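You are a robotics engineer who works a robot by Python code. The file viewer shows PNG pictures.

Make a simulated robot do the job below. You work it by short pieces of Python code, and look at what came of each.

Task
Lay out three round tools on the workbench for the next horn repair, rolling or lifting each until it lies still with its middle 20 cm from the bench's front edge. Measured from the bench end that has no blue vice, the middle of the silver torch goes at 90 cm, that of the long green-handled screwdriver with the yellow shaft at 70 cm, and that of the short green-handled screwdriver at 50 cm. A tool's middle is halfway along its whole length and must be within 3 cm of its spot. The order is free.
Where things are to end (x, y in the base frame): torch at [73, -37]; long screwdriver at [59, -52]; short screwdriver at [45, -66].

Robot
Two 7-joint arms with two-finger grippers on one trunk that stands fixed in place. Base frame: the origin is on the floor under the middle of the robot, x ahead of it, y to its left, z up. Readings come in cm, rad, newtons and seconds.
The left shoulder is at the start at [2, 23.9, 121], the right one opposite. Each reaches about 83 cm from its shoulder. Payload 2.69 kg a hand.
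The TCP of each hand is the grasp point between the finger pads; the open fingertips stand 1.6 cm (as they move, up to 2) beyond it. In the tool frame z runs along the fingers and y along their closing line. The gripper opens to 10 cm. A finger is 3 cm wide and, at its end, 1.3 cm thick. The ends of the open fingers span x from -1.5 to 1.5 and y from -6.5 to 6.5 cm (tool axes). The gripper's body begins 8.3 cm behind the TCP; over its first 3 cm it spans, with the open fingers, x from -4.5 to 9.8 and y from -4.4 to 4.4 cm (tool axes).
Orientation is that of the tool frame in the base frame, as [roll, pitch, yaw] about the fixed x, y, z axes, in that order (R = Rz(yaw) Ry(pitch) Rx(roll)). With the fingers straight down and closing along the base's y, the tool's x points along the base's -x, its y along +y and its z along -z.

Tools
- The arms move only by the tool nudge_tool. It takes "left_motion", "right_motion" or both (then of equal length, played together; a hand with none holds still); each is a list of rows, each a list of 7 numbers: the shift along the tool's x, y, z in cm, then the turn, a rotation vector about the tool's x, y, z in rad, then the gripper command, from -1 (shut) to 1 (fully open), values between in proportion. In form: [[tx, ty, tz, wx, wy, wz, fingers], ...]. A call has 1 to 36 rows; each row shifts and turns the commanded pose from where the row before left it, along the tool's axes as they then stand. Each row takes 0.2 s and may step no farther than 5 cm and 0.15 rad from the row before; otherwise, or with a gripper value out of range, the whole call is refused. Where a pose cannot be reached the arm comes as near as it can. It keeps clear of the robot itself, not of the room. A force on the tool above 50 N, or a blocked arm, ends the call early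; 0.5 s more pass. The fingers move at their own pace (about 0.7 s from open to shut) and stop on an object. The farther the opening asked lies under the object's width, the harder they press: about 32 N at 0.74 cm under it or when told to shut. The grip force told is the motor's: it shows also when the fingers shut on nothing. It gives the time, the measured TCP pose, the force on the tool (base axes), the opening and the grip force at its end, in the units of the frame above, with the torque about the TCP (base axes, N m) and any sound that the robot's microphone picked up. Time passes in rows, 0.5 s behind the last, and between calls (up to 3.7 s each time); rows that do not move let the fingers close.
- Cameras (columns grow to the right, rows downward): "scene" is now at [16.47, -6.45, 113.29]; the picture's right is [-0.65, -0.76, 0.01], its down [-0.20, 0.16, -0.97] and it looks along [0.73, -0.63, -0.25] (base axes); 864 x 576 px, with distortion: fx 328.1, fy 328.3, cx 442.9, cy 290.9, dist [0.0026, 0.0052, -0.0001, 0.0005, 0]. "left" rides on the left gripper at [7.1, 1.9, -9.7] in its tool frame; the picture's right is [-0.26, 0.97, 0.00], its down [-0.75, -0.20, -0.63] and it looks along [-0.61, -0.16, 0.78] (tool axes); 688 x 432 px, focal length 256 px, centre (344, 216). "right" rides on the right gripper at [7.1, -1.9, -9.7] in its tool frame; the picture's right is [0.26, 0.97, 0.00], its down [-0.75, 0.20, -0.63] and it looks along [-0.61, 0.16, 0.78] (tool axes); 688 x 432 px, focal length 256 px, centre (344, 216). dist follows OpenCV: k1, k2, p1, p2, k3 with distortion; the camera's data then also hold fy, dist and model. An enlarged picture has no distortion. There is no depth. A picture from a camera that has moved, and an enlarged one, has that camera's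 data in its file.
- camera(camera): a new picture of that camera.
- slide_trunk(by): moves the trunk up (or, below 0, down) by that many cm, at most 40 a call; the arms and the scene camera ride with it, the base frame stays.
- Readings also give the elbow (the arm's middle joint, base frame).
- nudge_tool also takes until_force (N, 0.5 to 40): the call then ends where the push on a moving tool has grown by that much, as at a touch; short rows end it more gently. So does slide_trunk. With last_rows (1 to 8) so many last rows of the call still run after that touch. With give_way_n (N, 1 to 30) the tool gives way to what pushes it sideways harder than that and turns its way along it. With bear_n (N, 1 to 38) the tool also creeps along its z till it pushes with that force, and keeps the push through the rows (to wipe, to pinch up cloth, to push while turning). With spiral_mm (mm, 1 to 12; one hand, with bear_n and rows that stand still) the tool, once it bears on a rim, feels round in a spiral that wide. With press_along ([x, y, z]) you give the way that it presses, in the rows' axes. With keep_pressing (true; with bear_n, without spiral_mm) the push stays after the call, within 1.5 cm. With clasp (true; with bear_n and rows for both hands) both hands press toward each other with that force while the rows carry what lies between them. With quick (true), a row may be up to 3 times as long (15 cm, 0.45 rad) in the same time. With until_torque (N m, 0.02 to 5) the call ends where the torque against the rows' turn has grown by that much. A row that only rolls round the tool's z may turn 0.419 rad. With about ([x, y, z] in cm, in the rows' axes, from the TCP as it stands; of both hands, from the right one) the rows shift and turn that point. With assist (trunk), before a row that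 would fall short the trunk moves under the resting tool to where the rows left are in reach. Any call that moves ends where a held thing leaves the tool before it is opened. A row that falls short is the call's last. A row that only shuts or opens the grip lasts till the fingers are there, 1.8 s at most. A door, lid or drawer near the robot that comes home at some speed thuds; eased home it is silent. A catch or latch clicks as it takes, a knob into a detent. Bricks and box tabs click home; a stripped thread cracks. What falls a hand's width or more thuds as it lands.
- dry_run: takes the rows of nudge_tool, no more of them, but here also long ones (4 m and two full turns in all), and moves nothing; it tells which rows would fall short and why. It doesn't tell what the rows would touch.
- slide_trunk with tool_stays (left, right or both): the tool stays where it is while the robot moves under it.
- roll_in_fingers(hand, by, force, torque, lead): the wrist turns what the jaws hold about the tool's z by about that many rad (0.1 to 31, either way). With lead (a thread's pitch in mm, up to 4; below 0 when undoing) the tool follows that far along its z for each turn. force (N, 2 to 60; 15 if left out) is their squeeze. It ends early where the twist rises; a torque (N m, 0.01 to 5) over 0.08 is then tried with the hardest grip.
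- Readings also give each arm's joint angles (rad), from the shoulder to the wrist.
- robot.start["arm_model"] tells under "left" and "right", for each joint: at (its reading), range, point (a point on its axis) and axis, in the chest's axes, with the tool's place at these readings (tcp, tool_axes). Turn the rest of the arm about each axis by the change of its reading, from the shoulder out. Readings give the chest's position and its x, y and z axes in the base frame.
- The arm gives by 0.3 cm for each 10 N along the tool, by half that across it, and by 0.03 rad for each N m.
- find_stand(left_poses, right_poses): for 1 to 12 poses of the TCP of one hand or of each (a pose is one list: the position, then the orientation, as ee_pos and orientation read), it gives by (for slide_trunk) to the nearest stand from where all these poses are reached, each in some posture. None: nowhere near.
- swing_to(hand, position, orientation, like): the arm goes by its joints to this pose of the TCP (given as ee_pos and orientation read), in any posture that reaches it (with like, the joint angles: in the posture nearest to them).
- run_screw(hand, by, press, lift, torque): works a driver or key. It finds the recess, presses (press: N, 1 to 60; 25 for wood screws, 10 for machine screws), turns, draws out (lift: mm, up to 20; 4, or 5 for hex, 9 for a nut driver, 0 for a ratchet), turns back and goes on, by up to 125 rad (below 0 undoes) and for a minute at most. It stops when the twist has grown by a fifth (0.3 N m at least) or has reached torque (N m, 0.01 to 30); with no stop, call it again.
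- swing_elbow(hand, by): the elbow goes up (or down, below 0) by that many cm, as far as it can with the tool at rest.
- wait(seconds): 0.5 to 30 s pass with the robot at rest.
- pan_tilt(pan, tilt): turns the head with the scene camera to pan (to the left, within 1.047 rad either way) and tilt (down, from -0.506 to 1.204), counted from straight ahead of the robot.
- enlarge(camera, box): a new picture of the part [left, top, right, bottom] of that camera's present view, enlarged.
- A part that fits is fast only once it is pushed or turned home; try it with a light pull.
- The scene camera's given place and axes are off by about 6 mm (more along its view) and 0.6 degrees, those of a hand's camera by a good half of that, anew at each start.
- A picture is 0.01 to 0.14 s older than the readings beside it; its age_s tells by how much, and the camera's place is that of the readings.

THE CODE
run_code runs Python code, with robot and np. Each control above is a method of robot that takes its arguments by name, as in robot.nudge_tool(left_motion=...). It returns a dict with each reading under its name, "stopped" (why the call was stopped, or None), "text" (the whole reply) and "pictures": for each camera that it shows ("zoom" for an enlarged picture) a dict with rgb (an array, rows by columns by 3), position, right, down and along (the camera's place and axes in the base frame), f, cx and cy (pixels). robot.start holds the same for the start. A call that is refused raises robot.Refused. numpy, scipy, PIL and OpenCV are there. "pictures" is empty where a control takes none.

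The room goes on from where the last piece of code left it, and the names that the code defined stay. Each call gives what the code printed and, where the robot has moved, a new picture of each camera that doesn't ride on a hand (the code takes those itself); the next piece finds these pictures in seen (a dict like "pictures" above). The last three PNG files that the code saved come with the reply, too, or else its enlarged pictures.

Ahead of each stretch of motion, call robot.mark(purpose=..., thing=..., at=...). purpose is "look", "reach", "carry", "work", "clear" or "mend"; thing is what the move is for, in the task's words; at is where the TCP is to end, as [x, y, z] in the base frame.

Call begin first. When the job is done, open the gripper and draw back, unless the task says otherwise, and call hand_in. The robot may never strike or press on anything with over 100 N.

Request:
begin()

```text
The code runs in /workdir/runs/start0.
t: 0.0
left_ee_pos: [43.1, -1.62, 119.19]
left_orientation: [3.139, -0.001, 3.141]
left_ft_force: [-0.1, 0.4, 0.4]
left_wrist_torque: [0.03, 0.03, 0.0]
left_opening: 9.98
left_gripper_force: 0.1
left_joint angles: [2.667, -0.166, 0.653, 1.456, -0.187, -1.204, 0.719]
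left_elbow: [18.49, 16.7, 148.28]
right_ee_pos: [34.15, -35.9, 118.35]
right_orientation: [3.137, -0.024, -3.141]
right_ft_force: [0.4, 0.1, 0.0]
right_wrist_torque: [0.01, 0.01, -0.01]
right_opening: 9.97
right_gripper_force: 0.0
right_joint angles: [3.0, -0.098, -0.48, 2.044, 0.176, -1.03, -0.56]
right_elbow: [9.08, -22.21, 152.27]
trunk travel left (down, up): [-43.6, 25.4]
chest position: [1.97, 0.03, 121.0]
chest axes: [[0.9999, 0.0004, -0.0172], [-0.0004, 1.0, 0.0], [0.0172, 0.0, 0.9999]]
head pan, tilt: [-0.709, 0.243]
at 0 s; pictures: scene
```

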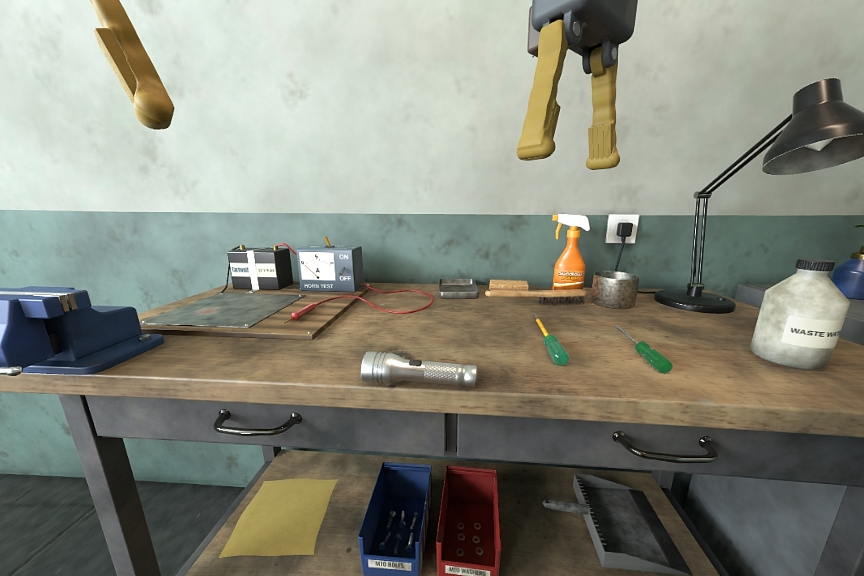

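```python
s=robot.start
for k,v in s.items():
    if k not in('pictures',): print(k,v)
for k,p in s['pictures'].items():
    print(k,{a:b for a,b in p.items() if a!='rgb'})
from PIL import Image
def save(p,n): Image.fromarray(np.asarray(p['rgb']).astype(np.uint8)).save(n)
z1=robot.enlarge(camera='scene',box=[330,300,510,420]);save(z1['pictures']['zoom'],'z1.png')
z2=robot.enlarge(camera='scene',box=[510,290,690,410]);save(z2['pictures']['zoom'],'z2.png')
r=robot.camera(camera='right');save(r['pictures']['right'],'r.png')
print({a:b for a,b in z1['pictures']['zoom'].items() if a!='rgb'})
```

```text
stopped None
text t: 0.0
left_ee_pos: [43.1, -1.62, 119.19]
left_orientation: [3.139, -0.001, 3.141]
left_ft_force: [-0.1, 0.4, 0.4]
left_wrist_torque: [0.03, 0.03, 0.0]
left_opening: 9.98
left_gripper_force: 0.1
left_joint angles: [2.667, -0.166, 0.653, 1.456, -0.187, -1.204, 0.719]
left_elbow: [18.49, 16.7, 148.28]
right_ee_pos: [34.15, -35.9, 118.35]
right_orientation: [3.137, -0.024, -3.141]
right_ft_force: [0.4, 0.1, 0.0]
right_wrist_torque: [0.01, 0.01, -0.01]
right_opening: 9.97
right_gripper_force: 0.0
right_joint angles: [3.0, -0.098, -0.48, 2.044, 0.176, -1.03, -0.56]
right_elbow: [9.08, -22.21, 152.27]
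trunk travel left (down, up): [-43.6, 25.4]
chest position: [1.97, 0.03, 121.0]
chest axes: [[0.9999, 0.0004, -0.0172], [-0.0004, 1.0, 0.0], [0.0172, 0.0, 0.9999]]
head pan, tilt: [-0.709, 0.243]
t 0.0
left_ee_pos [43.1, -1.62, 119.19]
left_orientation [3.139, -0.001, 3.141]
left_ft_force [-0.1, 0.4, 0.4]
left_wrist_torque [0.03, 0.03, 0.0]
left_opening 9.98
left_gripper_force 0.1
left_joint angles [2.667, -0.166, 0.653, 1.456, -0.187, -1.204, 0.719]
left_elbow [18.49, 16.7, 148.28]
right_ee_pos [34.15, -35.9, 118.35]
right_orientation [3.137, -0.024, -3.141]
right_ft_force [0.4, 0.1, 0.0]
right_wrist_torque [0.01, 0.01, -0.01]
right_opening 9.97
right_gripper_force 0.0
right_joint angles [3.0, -0.098, -0.48, 2.044, 0.176, -1.03, -0.56]
right_elbow [9.08, -22.21, 152.27]
trunk travel left (down, up) [-43.6, 25.4]
chest position [1.97, 0.03, 121.0]
chest axes [[0.9999, 0.0004, -0.0172], [-0.0004, 1.0, 0.0], [0.0172, 0.0, 0.9999]]
head pan, tilt [-0.709, 0.243]
arm_model {'left': {'at': [2.66669, -0.16581, 0.6524, 1.45473, -0.1864, -1.20445, 0.71908], 'range': [[-1.15192, 2.96706], [-0.40143, 2.56563], [-2.56563, 2.56563], [0.03491, 2.51327], [-2.86234, 2.86234], [-2.00713, 2.00713], [-3.00197, 3.00197]], 'point': [[-0.08, 16.98, 0.04], [-0.08, 23.89, 0.04], [4.13, 22.29, 8.6], [15.95, 16.8, 27.26], [23.8, 10.67, 26.82], [38.26, -1.75, 20.03], [38.45, -1.74, 14.53]], 'axis': [[0.0, -1.0, 0.0], [-0.8971, 0.0, 0.4419], [-0.4359, 0.165, -0.8848], [0.6026, 0.7837, -0.1507], [-0.7145, 0.6139, 0.3356], [-0.658, -0.7526, -0.0243], [-0.0341, -0.0024, 0.9994]], 'slides': [False, False, False, False, False, False, False], 'tcp': [38.96, -1.7, -0.46], 'tool_axes': [[-0.9994, -0.0003, -0.0341], [-0.0004, 1.0, 0.0024], [0.0341, 0.0024, -0.9994]]}, 'right': {'at': [3.0004, -0.09704, -0.48049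, 2.0443, 0.1761, -1.02905, -0.55938], 'range': [[-1.15192, 2.96706], [-0.40143, 2.56563], [-2.56563, 2.56563], [0.03491, 2.51327], [-2.86234, 2.86234], [-2.00713, 2.00713], [-3.00197, 3.00197]], 'point': [[-0.08, -16.97, 0.04], [-0.08, -23.88, 0.04], [1.11, -22.94, 9.6], [6.5, -22.11, 31.69], [14.99, -26.79, 29.37], [29.8, -35.98, 19.08], [29.87, -35.96, 13.58]], 'axis': [[0.0, -1.0, 0.0], [0.9923, 0.0, -0.1236], [0.123, 0.097, 0.9877], [0.4481, 0.8826, -0.1425], [0.732, -0.4537, -0.5083], [-0.531, -0.8473, -0.0085], [0.0118, 0.0027, -0.9999]], 'slides': [False, False, False, False, False, False, False], 'tcp': [30.05, -35.92, -1.42], 'tool_axes': [[-0.9999, 0.0005, -0.0118], [0.0005, 1.0, 0.0027], [0.0118, 0.0027, -0.9999]]}}
scene {'position': array([ 16.47,  -6.45, 113.29]), 'right': array([-0.6509, -0.759 ,  0.0112]), 'down': array([-0.1992,  0.1566, -0.9674]), 'along': array([ 0.7325, -0.6319, -0.2532]), 'f': 328.1, 'cx': 442.9, 'cy': 290.9, 'fy': 328.3, 'dist': array([ 0.0026,  0.0052, -0.0001,  0.0005,  0.    ]), 'model': 'radial', 'age_s': 0.028}
right {'position': array([ 27.3 , -37.8 , 128.16]), 'right': array([-0.2591,  0.9658,  0.0079]), 'down': array([0.7645, 0.2002, 0.6128]), 'along': array([ 0.5902,  0.1648, -0.7902]), 'f': 255.7, 'cx': 344.0, 'cy': 216.0, 'age_s': 0.015}
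left {'position': array([ 35.97,   0.2 , 128.79]), 'right': array([0.2566, 0.9666, 0.0017]), 'down': array([ 0.751 , -0.2005,  0.6291]), 'along': array([ 0.6084, -0.1601, -0.7773]), 'f': 255.7, 'cx': 344.0, 'cy': 216.0, 'age_s': 0.041}
{'position': array([ 16.47,  -6.45, 113.29]), 'right': array([-0.6509, -0.759 ,  0.0112]), 'down': array([-0.1992,  0.1566, -0.9674]), 'along': array([ 0.7325, -0.6319, -0.2532]), 'f': 1575.0, 'cx': 541.8, 'cy': -43.5, 'age_s': 0.028}
at 0 s; pictures: z1.png, z2.png, r.png
```

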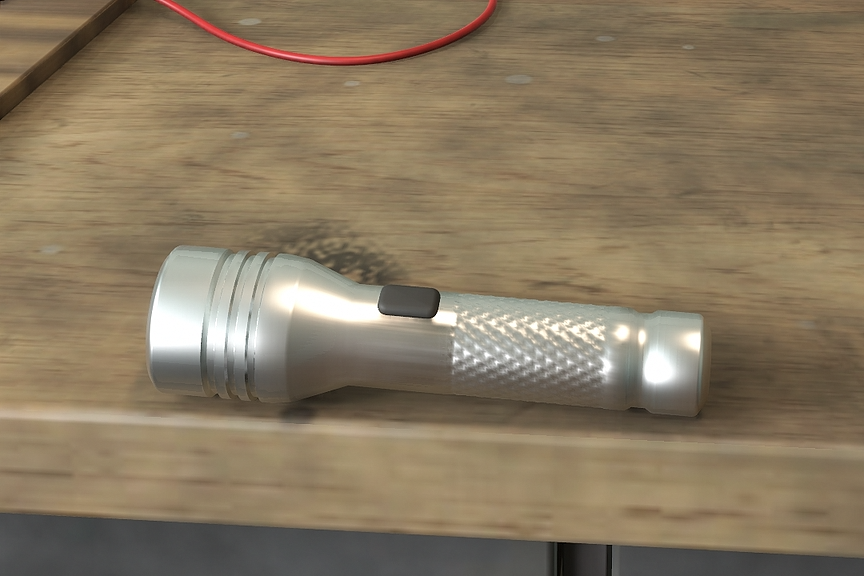

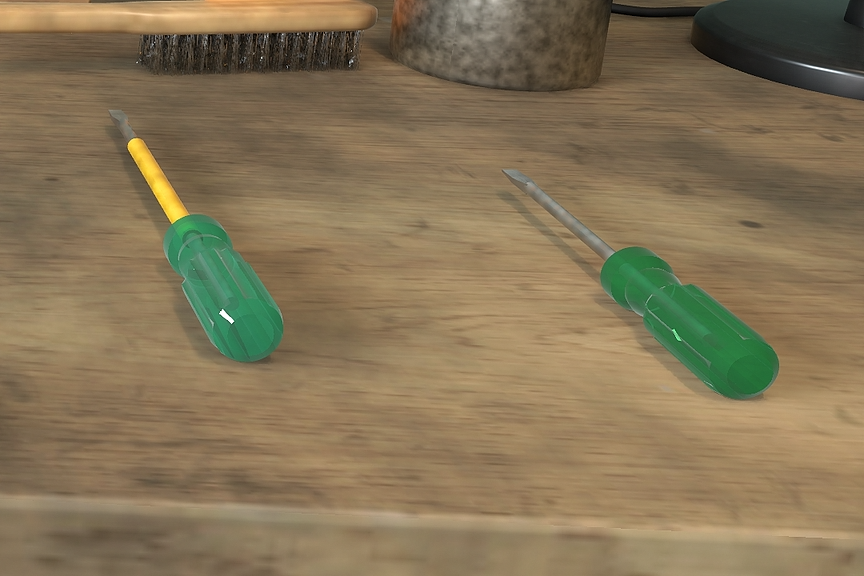

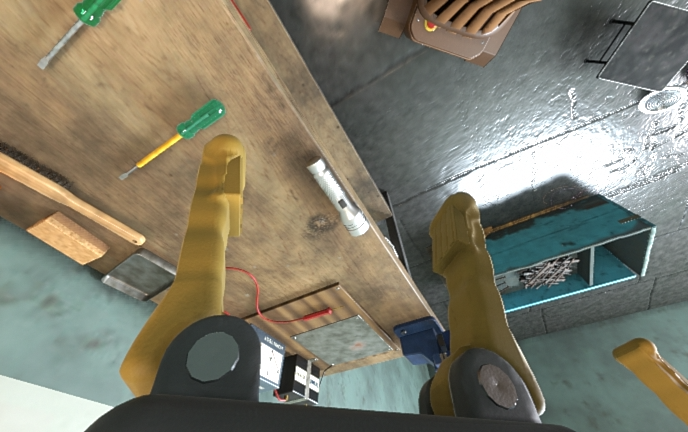

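```python
l=robot.camera(camera='left');save(l['pictures']['left'],'l.png')
zr1=robot.enlarge(camera='right',box=[280,135,430,255])['pictures']['zoom'];save(zr1,'zr1.png')
zr2=robot.enlarge(camera='right',box=[10,0,270,200])['pictures']['zoom'];save(zr2,'zr2.png')
for p in (zr1,zr2): print({a:b for a,b in p.items() if a!='rgb'},p['rgb'].shape)
```

```text
{'position': array([ 27.3 , -37.8 , 128.16]), 'right': array([-0.2591,  0.9658,  0.0079]), 'down': array([0.7645, 0.2002, 0.6128]), 'along': array([ 0.5902,  0.1648, -0.7902]), 'f': 920.6, 'cx': 304.4, 'cy': 291.6, 'age_s': 0.015} (432, 688, 3)
{'position': array([ 27.3 , -37.8 , 128.16]), 'right': array([-0.2591,  0.9658,  0.0079]), 'down': array([0.7645, 0.2002, 0.6128]), 'along': array([ 0.5902,  0.1648, -0.7902]), 'f': 552.4, 'cx': 743.0, 'cy': 466.6, 'age_s': 0.015} (432, 688, 3)
at 0 s; pictures: l.png, zr1.png, zr2.png
```

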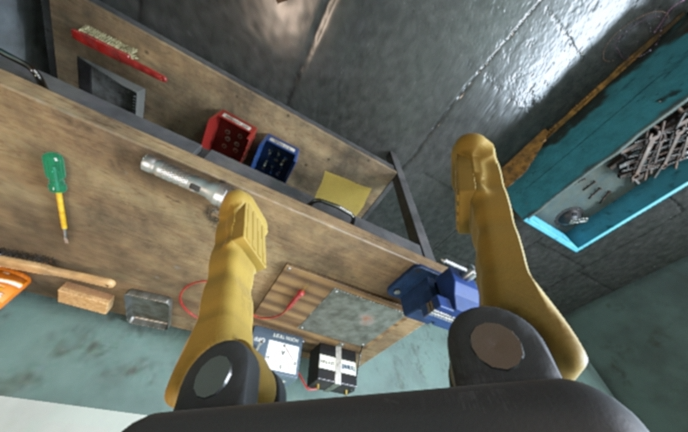

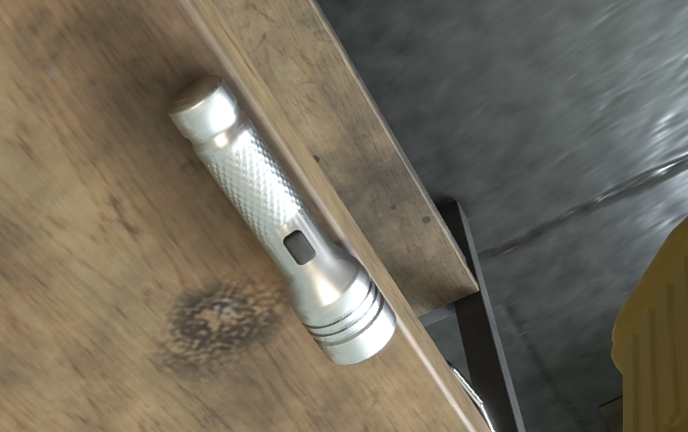

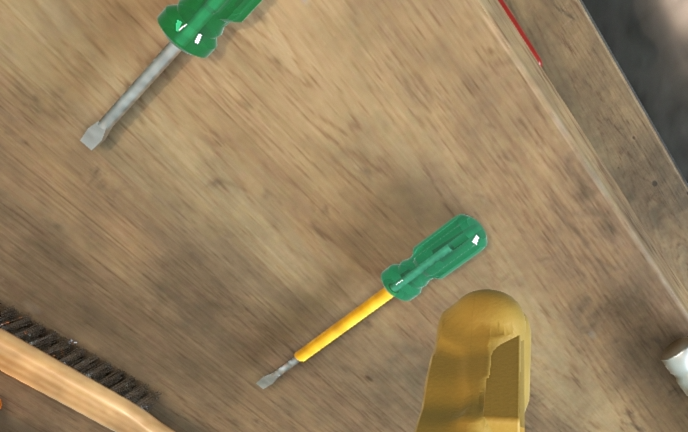

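```python
import cv2
def ray(p,u,v):
    if 'dist' in p and p.get('dist') is not None:
        K=np.array([[p['f'],0,p['cx']],[0,p.get('fy',p['f']),p['cy']],[0,0,1.]])
        x,y=cv2.undistortPoints(np.array([[[u,v]]],float),K,np.array(p['dist'],float))[0,0]
    else:
        x=(u-p['cx'])/p['f'];y=(v-p['cy'])/p['f']
    d=np.array(p['along'])+x*np.array(p['right'])+y*np.array(p['down'])
    return np.array(p['position'],float),d/np.linalg.norm(d)
def tri(*obs):
    A=np.zeros((3,3));b=np.zeros(3);R=[ray(*o) for o in obs]
    for o,d in R:
        M=np.eye(3)-np.outer(d,d);A+=M;b+=M@o
    X=np.linalg.solve(A,b)
    return X.round(2),[round(float(np.linalg.norm(np.cross(X-o,d))),2) for o,d in R]
def onz(p,u,v,z):
    o,d=ray(p,u,v);return o+d*(z-o[2])/d[2]
def proj(p,X):
    d=np.array(X)-p['position'];z=d@p['along']
    return np.array([p['cx']+p['f']*(d@p['right'])/z,p['cy']+p['f']*(d@p['down'])/z])
Z1=z1['pictures']['zoom'];Z2=z2['pictures']['zoom'];S0=s['pictures']['scene'];L0=l['pictures']['left'];R0=r['pictures']['right']
zl=robot.enlarge(camera='left',box=[20,130,260,270])['pictures']['zoom'];save(zl,'zl.png')
print('long tip',tri((Z2,114,111),(zr2,261,385)))
print('long yellow end',tri((Z2,134,142),(zr2,298,358)))
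print('long butt',tri((Z2,254,341),(zr2,480,226)))
print('short tip',tri((Z2,508,170),(zr2,86,144)))
print('short shaft/handle',tri((Z2,613,258),(zr2,176,46)))
print('torch switch',tri((Z1,409,299),(zr1,299,247)))
print('torch tail',tri((Z1,706,365),(zr1,195,93)))
print('torch head',tri((Z1,155,318),(zr1,367,345)))
print('knot',tri((Z1,330,255),(zr1,222,315)))
```

```text
long tip (array([ 57.24, -68.45,  89.79]), [0.42, 0.42])
long yellow end (array([ 53.91, -65.11,  89.9 ]), [0.42, 0.42])
long butt (array([ 40.58, -51.85,  89.64]), [0.55, 0.55])
short tip (array([ 41.74, -74.32,  89.9 ]), [0.51, 0.51])
short shaft/handle (array([ 35.15, -67.49,  89.97]), [0.44, 0.44])
torch switch (array([ 51.62, -31.35,  91.67]), [0.34, 0.34])
torch tail (array([ 45.7 , -37.74,  89.85]), [0.52, 0.52])
torch head (array([ 57.62, -26.01,  90.49]), [0.44, 0.44])
knot (array([ 58.9 , -33.62,  89.49]), [0.04, 0.04])
at 0 s; pictures: zl.png
```

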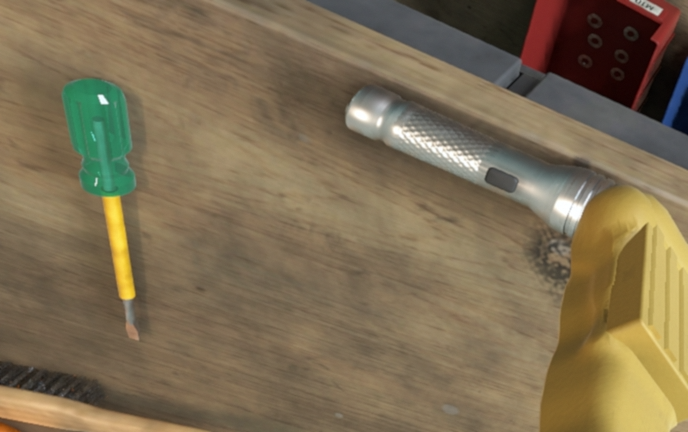

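```python
P={'long tip':[(Z2,114,111),(zr2,261,385),(zl,134,340)],
'yellow end':[(Z2,134,142),(zr2,298,358),(zl,127,298)],
'yellow start':[(Z2,181,219),(zr2,389,294),(zl,111,196)],
'switch':[(Z1,409,299),(zr1,299,247),(zl,501,180)],
'tail':[(Z1,706,365),(zr1,195,93),(zl,353,108)]}
for k,o in P.items():
    print(k,tri(*o),'| RL',tri(o[1],o[2]),'| SL',tri(o[0],o[2]))
from PIL import ImageDraw
Image.fromarray(S0['rgb']).resize((1728,1152),Image.LANCZOS).save('s2.png')
ze=robot.enlarge(camera='scene',box=[684,250,864,490])['pictures']['zoom'];save(ze,'ze.png')
```

```text
long tip (array([ 58.56, -69.59,  88.74]), [0.95, 0.3, 0.7]) | RL (array([ 59.24, -69.84,  88.1 ]), [0.15, 0.15]) | SL (array([ 59.58, -71.9 ,  87.76]), [0.71, 0.71])
yellow end (array([ 55.02, -66.02,  88.9 ]), [0.92, 0.26, 0.69]) | RL (array([ 55.68, -66.3 ,  88.18]), [0.08, 0.08]) | SL (array([ 55.75, -67.84,  88.07]), [0.73, 0.73])
yellow start (array([ 47.6 , -58.25,  89.42]), [0.86, 0.15, 0.73]) | RL (array([ 48.19, -58.62,  88.46]), [0.07, 0.07]) | SL (array([ 47.94, -59.23,  88.92]), [0.77, 0.77])
switch (array([ 52.28, -31.32,  91.14]), [0.67, 0.26, 0.48]) | RL (array([ 52.58, -31.03,  90.96]), [0.09, 0.09]) | SL (array([ 52.98, -32.21,  90.3 ]), [0.46, 0.46])
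tail (array([ 46.28, -37.88,  89.4 ]), [0.79, 0.4, 0.49]) | RL (array([ 46.56, -37.54,  89.5 ]), [0.16, 0.16]) | SL (array([ 47.08, -39.55,  88.03]), [0.37, 0.37])
at 0 s; pictures: s2.png, ze.png
```

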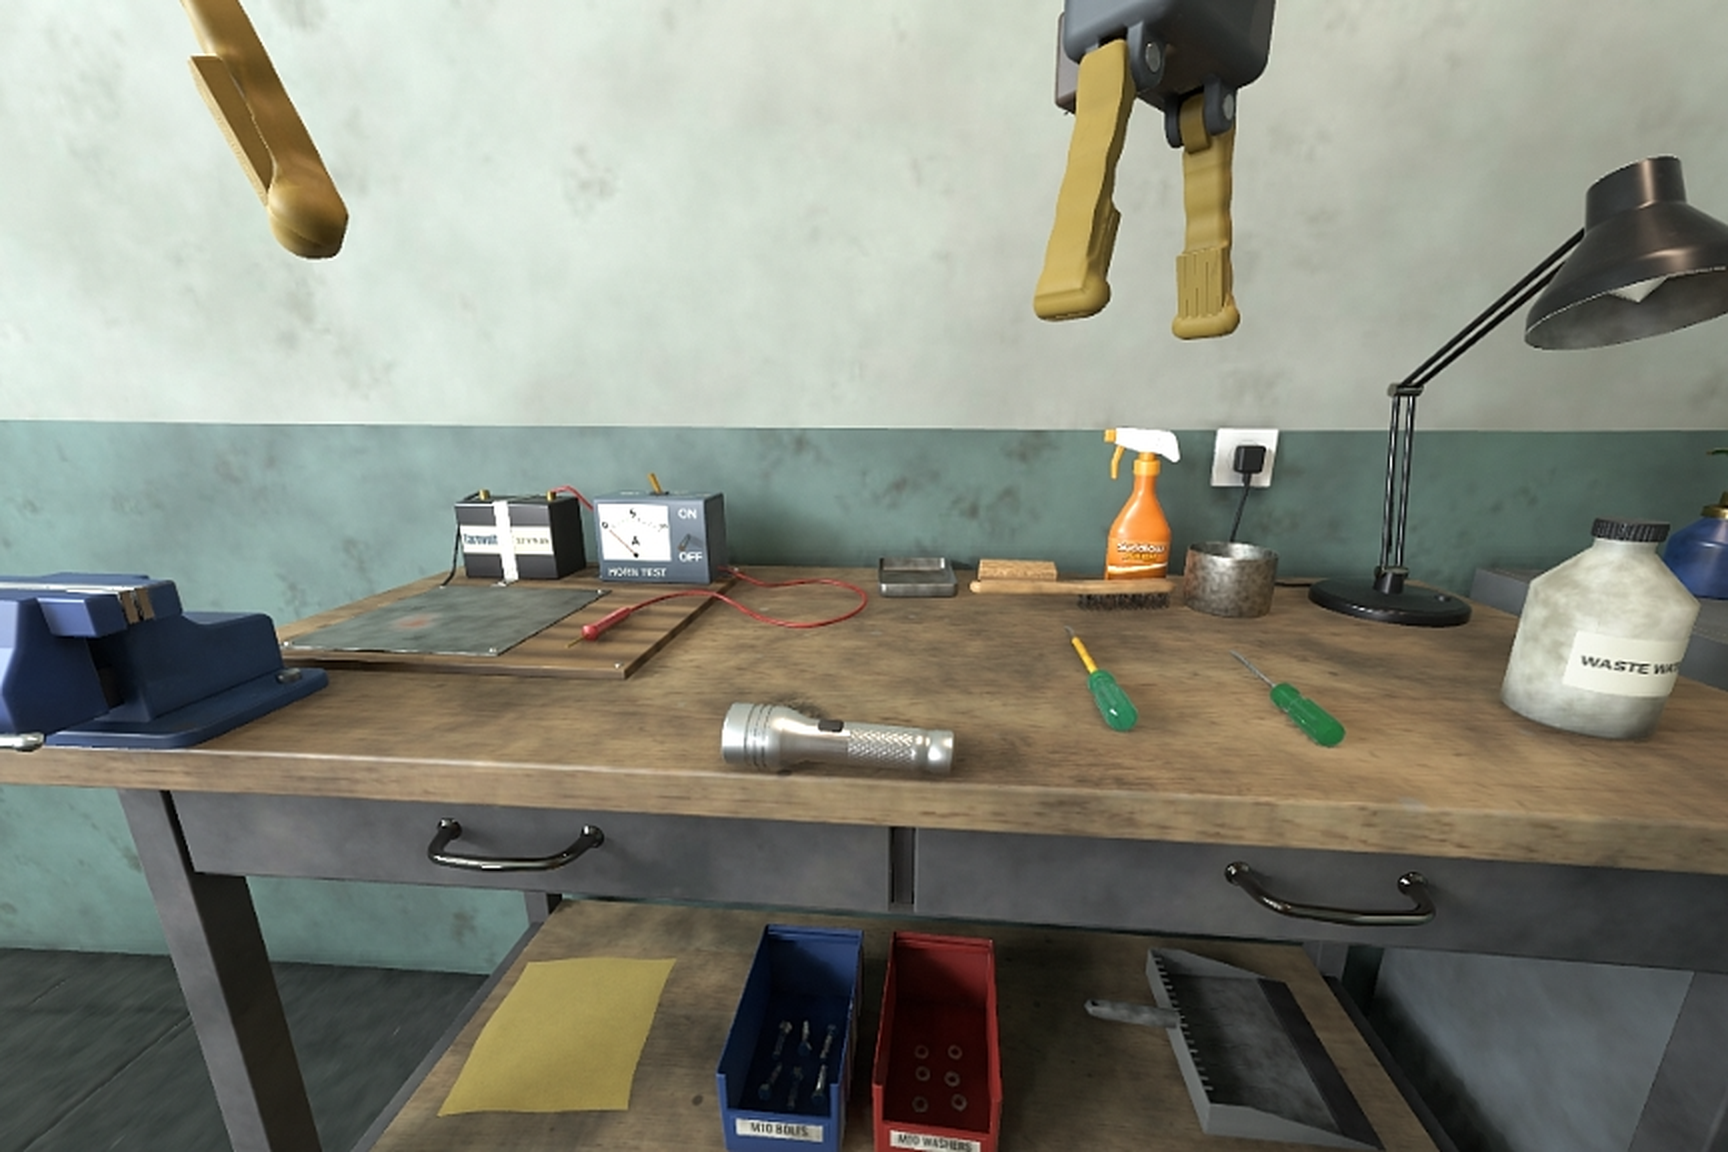

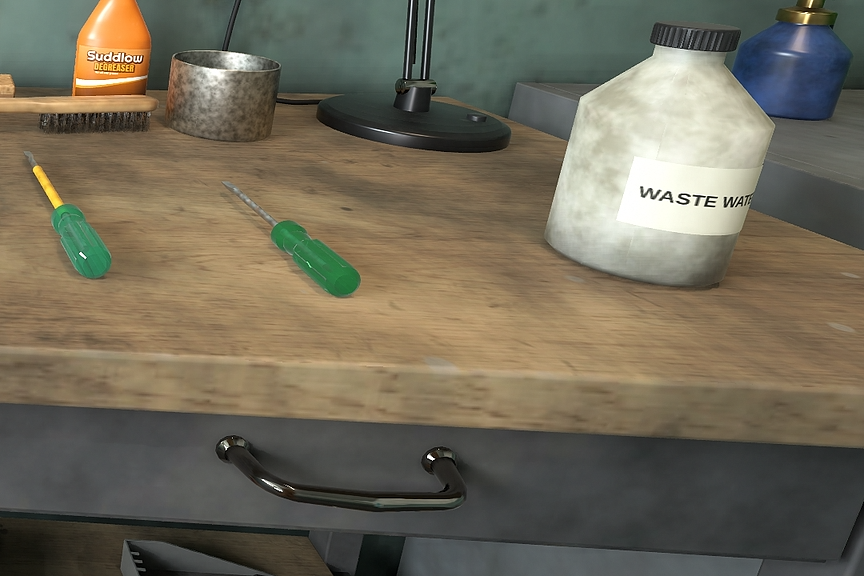

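```python
from scipy.spatial.transform import Rotation as Rot, Slerp
ZT=87.5
U=np.array([14,14.5]);U=U/np.linalg.norm(U);N=np.array([U[1],-U[0]])
def bc(X): d=np.array(X[:2])-np.array([59,-51.67]);return np.round([70+d@U,20+d@N],1)
for nm,p,pts in [('S edge',S0,[(20,377),(200,381),(432,388),(650,399),(850,410)]),('Z1',Z1,[(20,408),(430,425),(850,447)]),('zr1',zr1,[(185,3),(310,195),(478,425)]),('zr2',zr2,[(480,3),(685,305)]),('zl',zl,[(215,3),(470,110),(680,195)])]:
    print(nm,[(onz(p,u,v,ZT)[:2].round(1).tolist(),bc(onz(p,u,v,ZT)).tolist()) for u,v in pts])
print('end',[bc(onz(ze,u,v,ZT)) for u,v in [(515,120),(565,141),(755,210),(860,250)]])
print('board corner',bc(onz(S0,313,339,ZT)),bc(onz(R0,338,284,ZT+1)),'wire',bc(onz(Z1,340,63,ZT)),bc(onz(R0,240,270,ZT)))
print('bottle',bc(onz(ze,640,283,ZT)))
def Rt(az,tilt):
    az=np.radians(az);t=np.radians(tilt)
    a=np.array([np.cos(az),np.sin(az),0]);z=a*np.sin(t)+np.array([0,0,-np.cos(t)]);y=np.array([-a[1],a[0],0]);x=np.cross(y,z)
    return np.column_stack([x,y,z])
def rpy(R): return Rot.from_matrix(R).as_euler('xyz').tolist()
for az in (45,30,20,10,0,-10,-25,-44):
    out=[]
    for t in (25,30,35,40):
        a=np.array([np.cos(np.radians(az)),np.sin(np.radians(az))])
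        p=[*(np.array([73,-37])-2.8*a),90.2]
        try:
            f=robot.find_stand(right_poses=[[float(x) for x in p]+rpy(Rt(az,t))]);out.append(f.get('by'))
        except Exception as e: out.append(str(e))
    print(az,out)
print(f['text'])
```

```text
S edge [([91.6, 12.0], [138.5, -0.8]), ([73.3, -7.8], [111.4, -0.2]), ([49.7, -33.2], [76.8, 0.5]), ([28.3, -54.8], [46.4, 0.1]), ([10.7, -72.7], [21.3, -0.2])]
Z1 [([59.5, -22.6], [91.2, 0.2]), ([50.7, -31.7], [78.6, 0.2]), ([41.8, -40.6], [66.0, -0.0])]
zr1 [([43.2, -38.8], [68.3, -0.3]), ([51.5, -30.7], [79.9, 0.0]), ([65.2, -16.0], [100.0, -0.4])]
zr2 [([29.5, -52.2], [49.2, -0.8]), ([43.8, -37.6], [69.6, -0.7])]
zl [([39.8, -42.3], [63.4, -0.3]), ([49.2, -32.7], [76.9, -0.2]), ([58.4, -23.0], [90.2, -0.4])]
end [array([-7. , 54.7]), array([-5.8, 46.3]), array([-5.3, 26.6]), array([-4.7, 18.7])]
board corner [101.8  16.5] [102.   15.3] wire [87.5 33.8] [86.2 33.2]
bottle [17.8 11.5]
45 [None, None, None, None]
30 [None, None, None, None]
20 [None, None, None, None]
10 [None, None, -10.0, -10.0]
0 [None, None, -10.0, -10.0]
-10 [None, None, -10.0, -10.0]
-25 [None, None, -10.0, -10.0]
-44 [None, None, None, None]
by: None
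at 0 s; pictures: scene
```

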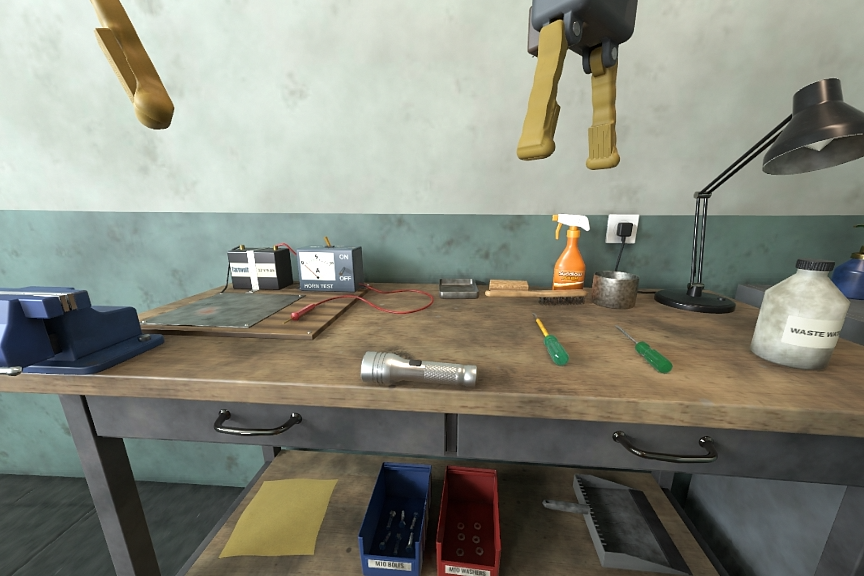

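```python
cur={'p':np.array(s['right_ee_pos'],float),'R':Rot.from_euler('xyz',s['right_orientation']).as_matrix(),'g':1.0}
def torows(poses,p0=None,R0_=None):
    p=cur['p'] if p0 is None else p0;R=cur['R'] if R0_ is None else R0_;rows=[]
    for q,Q,g in poses:
        rows.append([*(R.T@(np.array(q)-p)),*Rot.from_matrix(R.T@Q).as_rotvec(),g]);p=np.array(q,float);R=Q
    return [[float(x) for x in r_] for r_ in rows]
def av(az): return np.array([np.cos(np.radians(az)),np.sin(np.radians(az)),0])
for dz in (0,6,10):
  for t in (30,35):
    for az in (18,-10):
        pg=np.array([50,-33.8,90.2+dz]);pp=np.array([73,-37,90.2+dz])-2.8*av(az)
        d=robot.dry_run(right_motion=torows([(pg+[0,0,8],Rt(45,t),0),(pg,Rt(45,t),0),(pg+[0,0,5],Rt(45,t),0),(pp+[0,0,4],Rt(az,t),0),(pp,Rt(az,t),0)]))
        print(dz,t,az,d['text'].replace('\n',' | '))
```

```text
0 30 18 every row is in reach
0 30 -10 every row is in reach
0 35 18 every row is in reach
0 35 -10 every row is in reach
6 30 18 every row is in reach
6 30 -10 every row is in reach
6 35 18 every row is in reach
6 35 -10 every row is in reach
10 30 18 every row is in reach
10 30 -10 every row is in reach
10 35 18 every row is in reach
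10 35 -10 every row is in reach
at 0 s; pictures: scene
```

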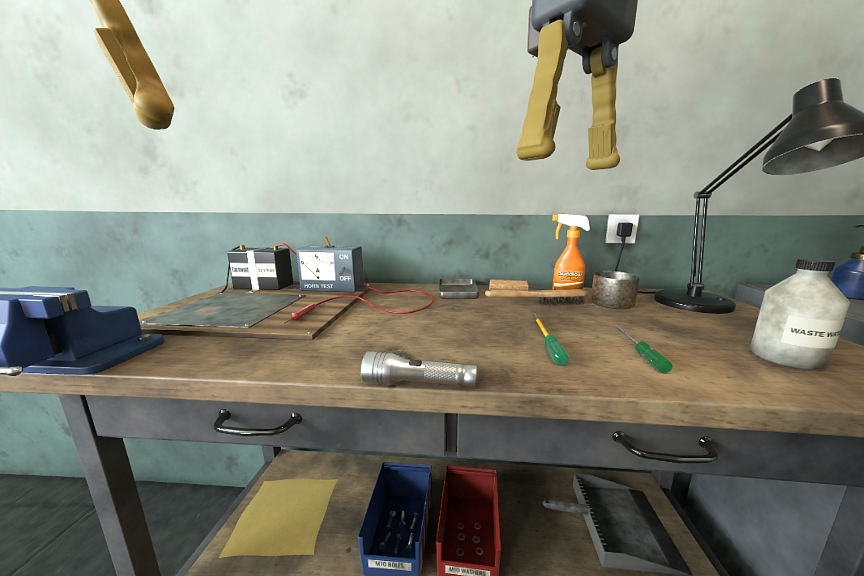

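```python
for dz in (0,8):
  for t in (30,35):
    for az in (18,-10):
        res=[]
        for ex in (1,2,3,4,5):
            pg=np.array([50,-33.8,90.2+dz]);pp=np.array([73+ex,-37,90.2+dz])-2.8*av(az)
            d=robot.dry_run(right_motion=torows([(pg+[0,0,8],Rt(45,t),0),(pg,Rt(45,t),0),(pg+[0,0,5],Rt(45,t),0),(pp+[0,0,4],Rt(az,t),0),(pp,Rt(az,t),0)]))
            if 'every row' not in d['text']: break
        print(dz,t,az,ex,d['text'].replace('\n',' | ')[:330])
zt=robot.enlarge(camera='right',box=[270,150,408,242])['pictures']['zoom']
Image.fromarray(zt['rgb']).resize((1376,864),Image.LANCZOS).save('zt.png')
```

```text
0 30 18 1 right hand would fall short: row 5 (row 5: the arm is stretched; short by 4.0 cm and 0.0 rad; the last pose is in reach with the trunk moved by -5.0 cm; with assist the robot looks for a place from which the rows are in reach)
0 30 -10 3 right hand would fall short: row 4, 5 (row 4: the arm is stretched; short by 0.4 cm and 0.017 rad; the last pose is in reach with the trunk moved by -5.0 cm; with assist the robot looks for a place from which the rows are in reach)
0 35 18 2 right hand would fall short: row 5 (row 5: the arm is stretched; short by 3.7 cm and 0.0 rad; the last pose is in reach with the trunk moved by -5.0 cm; with assist the robot looks for a place from which the rows are in reach)
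0 35 -10 4 right hand would fall short: row 5 (row 5: the arm is stretched; short by 3.0 cm and 0.0 rad; the last pose is in reach with the trunk moved by -5.0 cm; with assist the robot looks for a place from which the rows are in reach)
8 30 18 2 right hand would fall short: row 4, 5 (row 4: the arm is stretched; short by 0.6 cm and 0.017 rad; no clear posture reaches the last pose from here; it does with the tool turned by [-0.192, -0.454, -0.192] rad about the base axes; with assist the robot looks for a place from which the rows are in reach)
8 30 -10 4 right hand would fall short: row 4, 5 (row 4: the arm is stretched; short by 0.7 cm and 0.017 rad; no clear posture reaches the last pose from here; it does with the tool turned by [-0.087, -0.524, 0.0] rad about the base axes; with assist the robot looks for a place from which the rows are in reach)
8 35 18 3 right hand would fall short: row 4, 5 (row 4: the arm is stretched; short by 0.5 cm and 0.017 rad; no clear posture reaches the last pose from here; it does with the tool turned by [-0.175, -0.454, -0.209] rad about the base axes; with assist the robot looks for a place from which the rows are in reach)
8 35 -10 5 right hand would fall short: row 5 (row 5: the arm is stretched; short by 4.0 cm and 0.0 rad; the last pose is in reach with the trunk moved by -5.0 cm; with assist the robot looks for a place from which the rows are in reach)
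at 0 s; pictures: scene, zt.png
```

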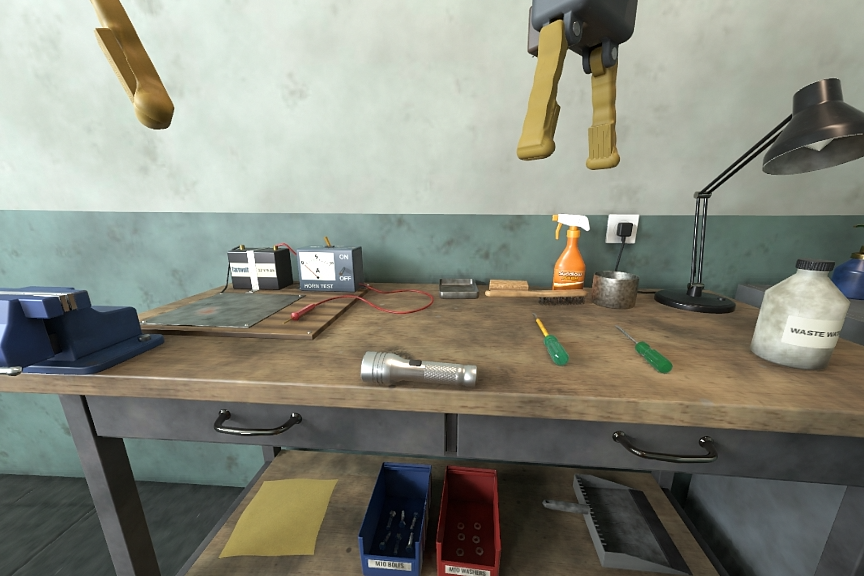

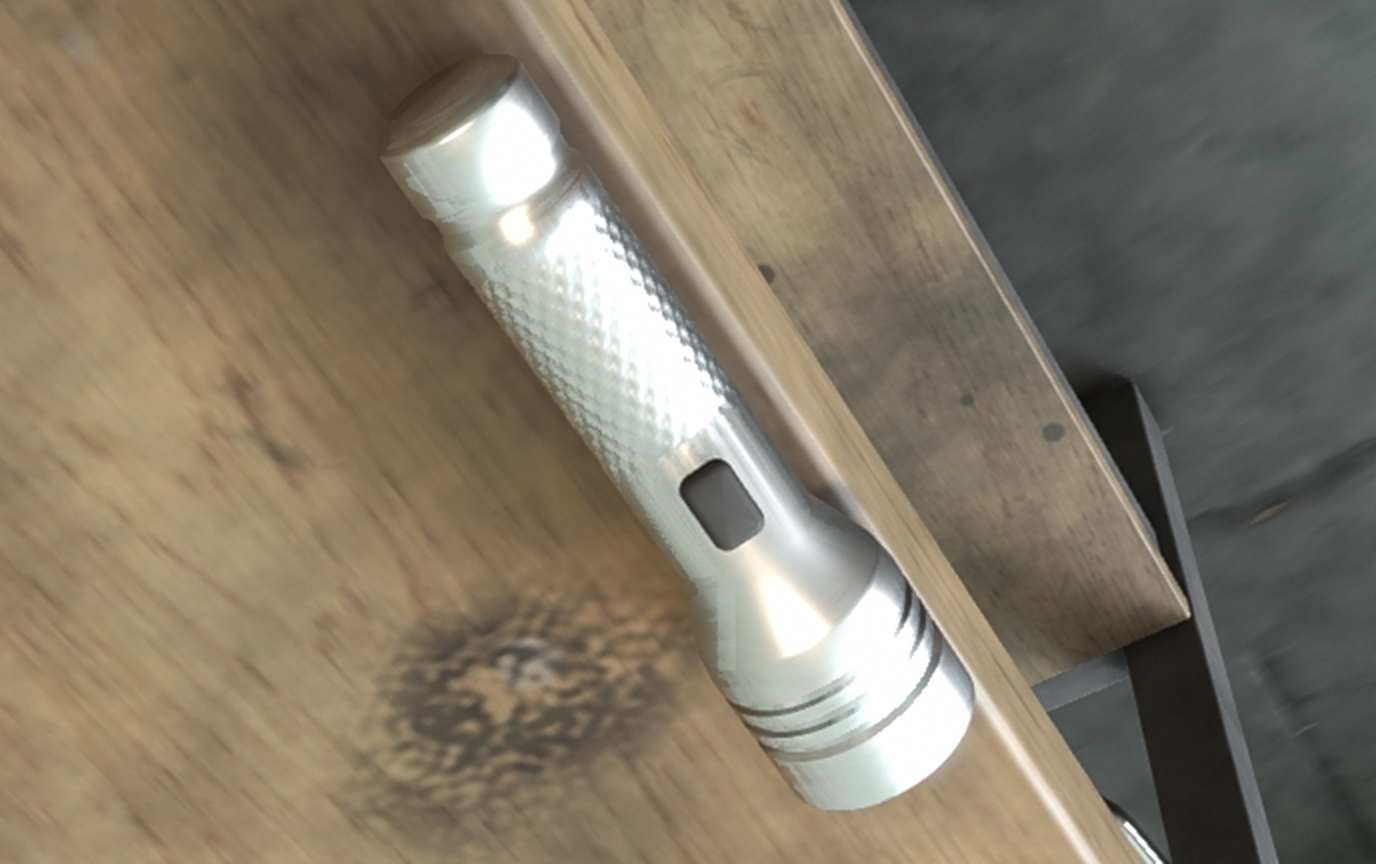

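```python
tail=onz(zt,450/2,103/2,89.3);head=onz(zt,886/2,738/2,90.0)
print(tail,head,np.linalg.norm(head-tail),np.degrees(np.arctan2(*(head-tail)[1::-1])),bc(tail),bc(head))
print('dia body',np.linalg.norm(onz(zt,540/2,375/2,89.5)-onz(zt,668/2,290/2,89.5)),'head',np.linalg.norm(onz(zt,800/2,795/2,90)-onz(zt,972/2,680/2,90)))
from scipy.interpolate import PchipInterpolator
def path(wps,vmax=22.,wmax=0.6,n=None):
    """wps: list of (pos,az,tilt,grip), first is the present pose. Smooth, eased."""
    A=np.array([[*w[0],w[1],w[2],w[3]] for w in wps],float)
    d=[max(np.linalg.norm(A[i+1,:3]-A[i,:3])/vmax,np.linalg.norm(Rot.from_matrix(Rt(*A[i,3:5]).T@Rt(*A[i+1,3:5])).as_rotvec())/wmax,0.05) for i in range(len(A)-1)]
    T=np.r_[0,np.cumsum(d)];f=PchipInterpolator(T,A)
    if n is None: n=int(np.ceil(T[-1]*1.3/0.2))+1
    tt=np.linspace(0,1,401);v=np.minimum(1,np.minimum(tt,1-tt)/0.22);sfun=np.cumsum(v);sfun/=sfun[-1]
    out=[]
    for k in range(1,n+1):
        x=f(np.interp(k/n,tt,sfun)*T[-1]);out.append((x[:3],Rt(x[3],x[4]),float(np.clip(x[5],-1,1))))
    return out
def upd(r_):
    cur['p']=np.array(r_['right_ee_pos'],float);cur['R']=Rot.from_euler('xyz',r_['right_orientation']).as_matrix()
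def show(r_):
    print('\n'.join(x for x in r_['text'].split('\n') if not x.startswith('left_')),'\nstopped:',r_['stopped'])
def go(poses,**kw):
    rows=torows(poses);r_=robot.nudge_tool(right_motion=rows,**kw);upd(r_);cur['g']=poses[-1][2];show(r_)
    print('aim',np.round(poses[-1][0],2),'rot err',Rot.from_matrix(poses[-1][1]@cur['R'].T).as_rotvec().round(3));return r_
def gcmd(w): return w/5-1
mid=(tail+head)/2;ax=(head-tail)/np.linalg.norm(head-tail)
print(mid,mid-2.8*ax)
```

```text
[ 46.51663095 -37.50079903  89.3       ] [ 58.02400398 -25.97445011  90.        ] 16.302341962065615 45.0472020362492 [71.5  1.2] [87.8  1.4]
dia body 3.049915512962314 head 4.687575069946615
[ 52.27031746 -31.73762457  89.65      ] [ 50.29387478 -33.71732645  89.52977188]
at 0 s; pictures: none, as the robot has not moved
```

```python
hov=np.array([*(mid-2.8*ax)[:2],96.0])-1.5*av(45)
robot.mark(purpose='reach',thing='silver torch',at=[50.3,-33.7,90.3])
r_=robot.slide_trunk(by=-8);upd(r_);show(r_)
r_=go(path([(cur['p'],0,0,1),(hov,45,35,gcmd(7))]))
h1=robot.camera(camera='right')['pictures']['right']
def save2(p,n,k=2): im=Image.fromarray(p['rgb']);im.resize((im.width*k,im.height*k),Image.LANCZOS).save(n)
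save2(h1,'h1.png')
```

```text
t: 1.7
right_ee_pos: [34.12, -35.86, 110.29]
right_orientation: [3.137, -0.024, -3.141]
right_ft_force: [0.2, 0.5, -1.0]
right_wrist_torque: [0.0, -0.01, 0.03]
right_opening: 9.97
right_gripper_force: 0.0
right_joint angles: [2.997, -0.096, -0.476, 2.042, 0.176, -1.028, -0.555]
right_elbow: [9.2, -22.34, 144.49]
trunk travel left (down, up): [-35.6, 33.4]
chest position: [1.97, -0.04, 113.0]
chest axes: [[0.9999, 0.0004, -0.0173], [-0.0004, 1.0, 0.0001], [0.0173, -0.0001, 0.9999]]
head pan, tilt: [-0.709, 0.243] 
stopped: None
t: 5.4
right_ee_pos: [49.08, -34.72, 96.15]
right_orientation: [-3.138, 0.613, -2.354]
right_ft_force: [0.2, -0.3, 1.0]
right_wrist_torque: [-0.02, -0.01, -0.02]
right_opening: 7.08
right_gripper_force: 0.1
right_joint angles: [2.651, 0.745, -0.061, 1.876, -0.023, -0.405, -1.299]
right_elbow: [15.77, -45.83, 132.21]
right joints allow a turn about the tool's z of: [5.236, -2.443]
trunk travel left (down, up): [-35.6, 33.4]
chest position: [1.96, -0.04, 112.99]
chest axes: [[0.9999, 0.0, -0.0171], [0.0, 1.0, 0.0001], [0.0171, -0.0001, 0.9999]]
head pan, tilt: [-0.709, 0.243] 
stopped: None
aim [ 49.23 -34.78  96.  ] rot err [ 0.001  0.004 -0.   ]
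at 5 s; pictures: scene, h1.png
```

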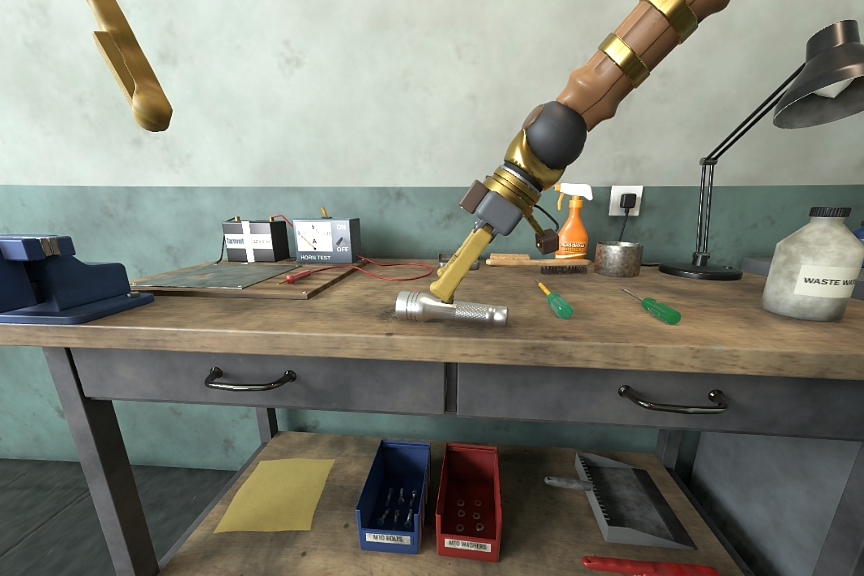

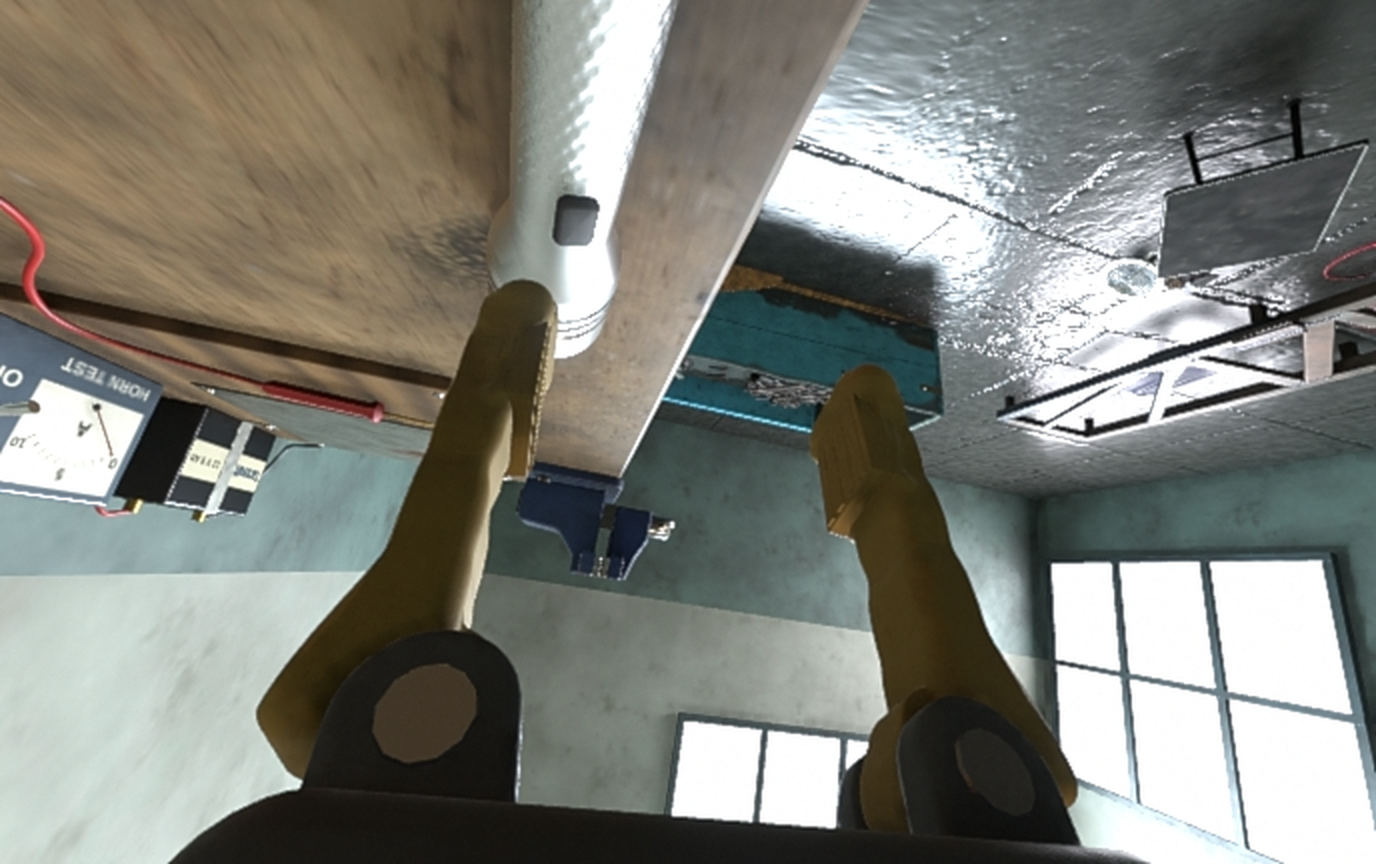

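```python
print(h1['position'])
print('switch',tri((h1,577/2,224/2),(zt,722/2,505/2)),tri((h1,577/2,224/2),(zt,722/2,505/2),(zl,501,180)))
print('knot',tri((h1,470/2,245/2),(zt,515/2,690/2)))
print('probe end',tri((h1,380/2,412/2),(R0,331,311),(L0,302,292)))
print('board screw',tri((h1,442/2,394/2),(R0,338,288),(L0,290,268)))
for z in (87,87.5,88):
    print(z,'edge',[bc(onz(h1,u/2,v/2,z)) for u,v in [(868,2),(757,215),(660,405)]],[bc(onz(zt,u/2,v/2,z)) for u,v in [(525,2),(850,490),(1090,860)]])
def overlay(p,pts,name,k=2):
    im=Image.fromarray(p['rgb']);im=im.resize((im.width*k,im.height*k),Image.LANCZOS);d=ImageDraw.Draw(im)
    for X in pts:
        u,v=proj(p,X)*k;d.ellipse([u-2,v-2,u+2,v+2],fill=(255,0,255))
    im.save(name)
def rings(a,b,prof):
    e=(b-a)/np.linalg.norm(b-a);y=np.cross([0,0,1],e);y/=np.linalg.norm(y);z=np.cross(e,y)
    return [a+e*t+r_*(np.cos(q)*y+np.sin(q)*z) for t,r_ in prof for q in np.linspace(0,2*np.pi,32,endpoint=False)]
prof=[(0,1.55),(4,1.52),(7,1.52),(10.3,1.52),(13,2.34),(16.3,2.34)]
overlay(h1,rings(tail,head,prof),'o1.png')
zs=robot.enlarge(camera='scene',box=[380,240,530,340])['pictures']['zoom'];overlay(zs,rings(tail,head,prof)+[cur['p']],'o2.png',1)
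zl2=robot.enlarge(camera='left',box=[40,150,260,290])['pictures']['zoom'];overlay(zl2,rings(tail,head,prof)+[cur['p']],'o3.png',2)
```

```text
[ 42.37 -44.11  99.98]
switch (array([ 58.92, -30.32,  83.71]), [1.47, 1.47]) (array([ 54.47, -32.68,  88.46]), [2.02, 2.16, 0.84])
knot (array([ 61.94, -33.9 ,  86.94]), [0.76, 0.76])
probe end (array([ 88.04, -24.8 ,  89.78]), [0.08, 0.12, 0.06])
board screw (array([ 79.4 , -24.85,  88.74]), [0.18, 0.3, 0.16])
87 edge [array([71.5, -0.8]), array([78.7, -0.7]), array([101. ,  -0.3])] [array([71.4, -0.3]), array([83.8, -0.1]), array([96. ,  0.3])]
87.5 edge [array([71.2, -0.7]), array([78.2, -0.5]), array([99.6, -0.2])] [array([71.2, -0.5]), array([83.5, -0.2]), array([95.5,  0.1])]
88 edge [array([70.9, -0.6]), array([77.6, -0.4]), array([98.2, -0.1])] [array([71.1, -0.6]), array([83.2, -0.4]), array([95.1, -0. ])]
at 5 s; pictures: o1.png, o2.png, o3.png
```

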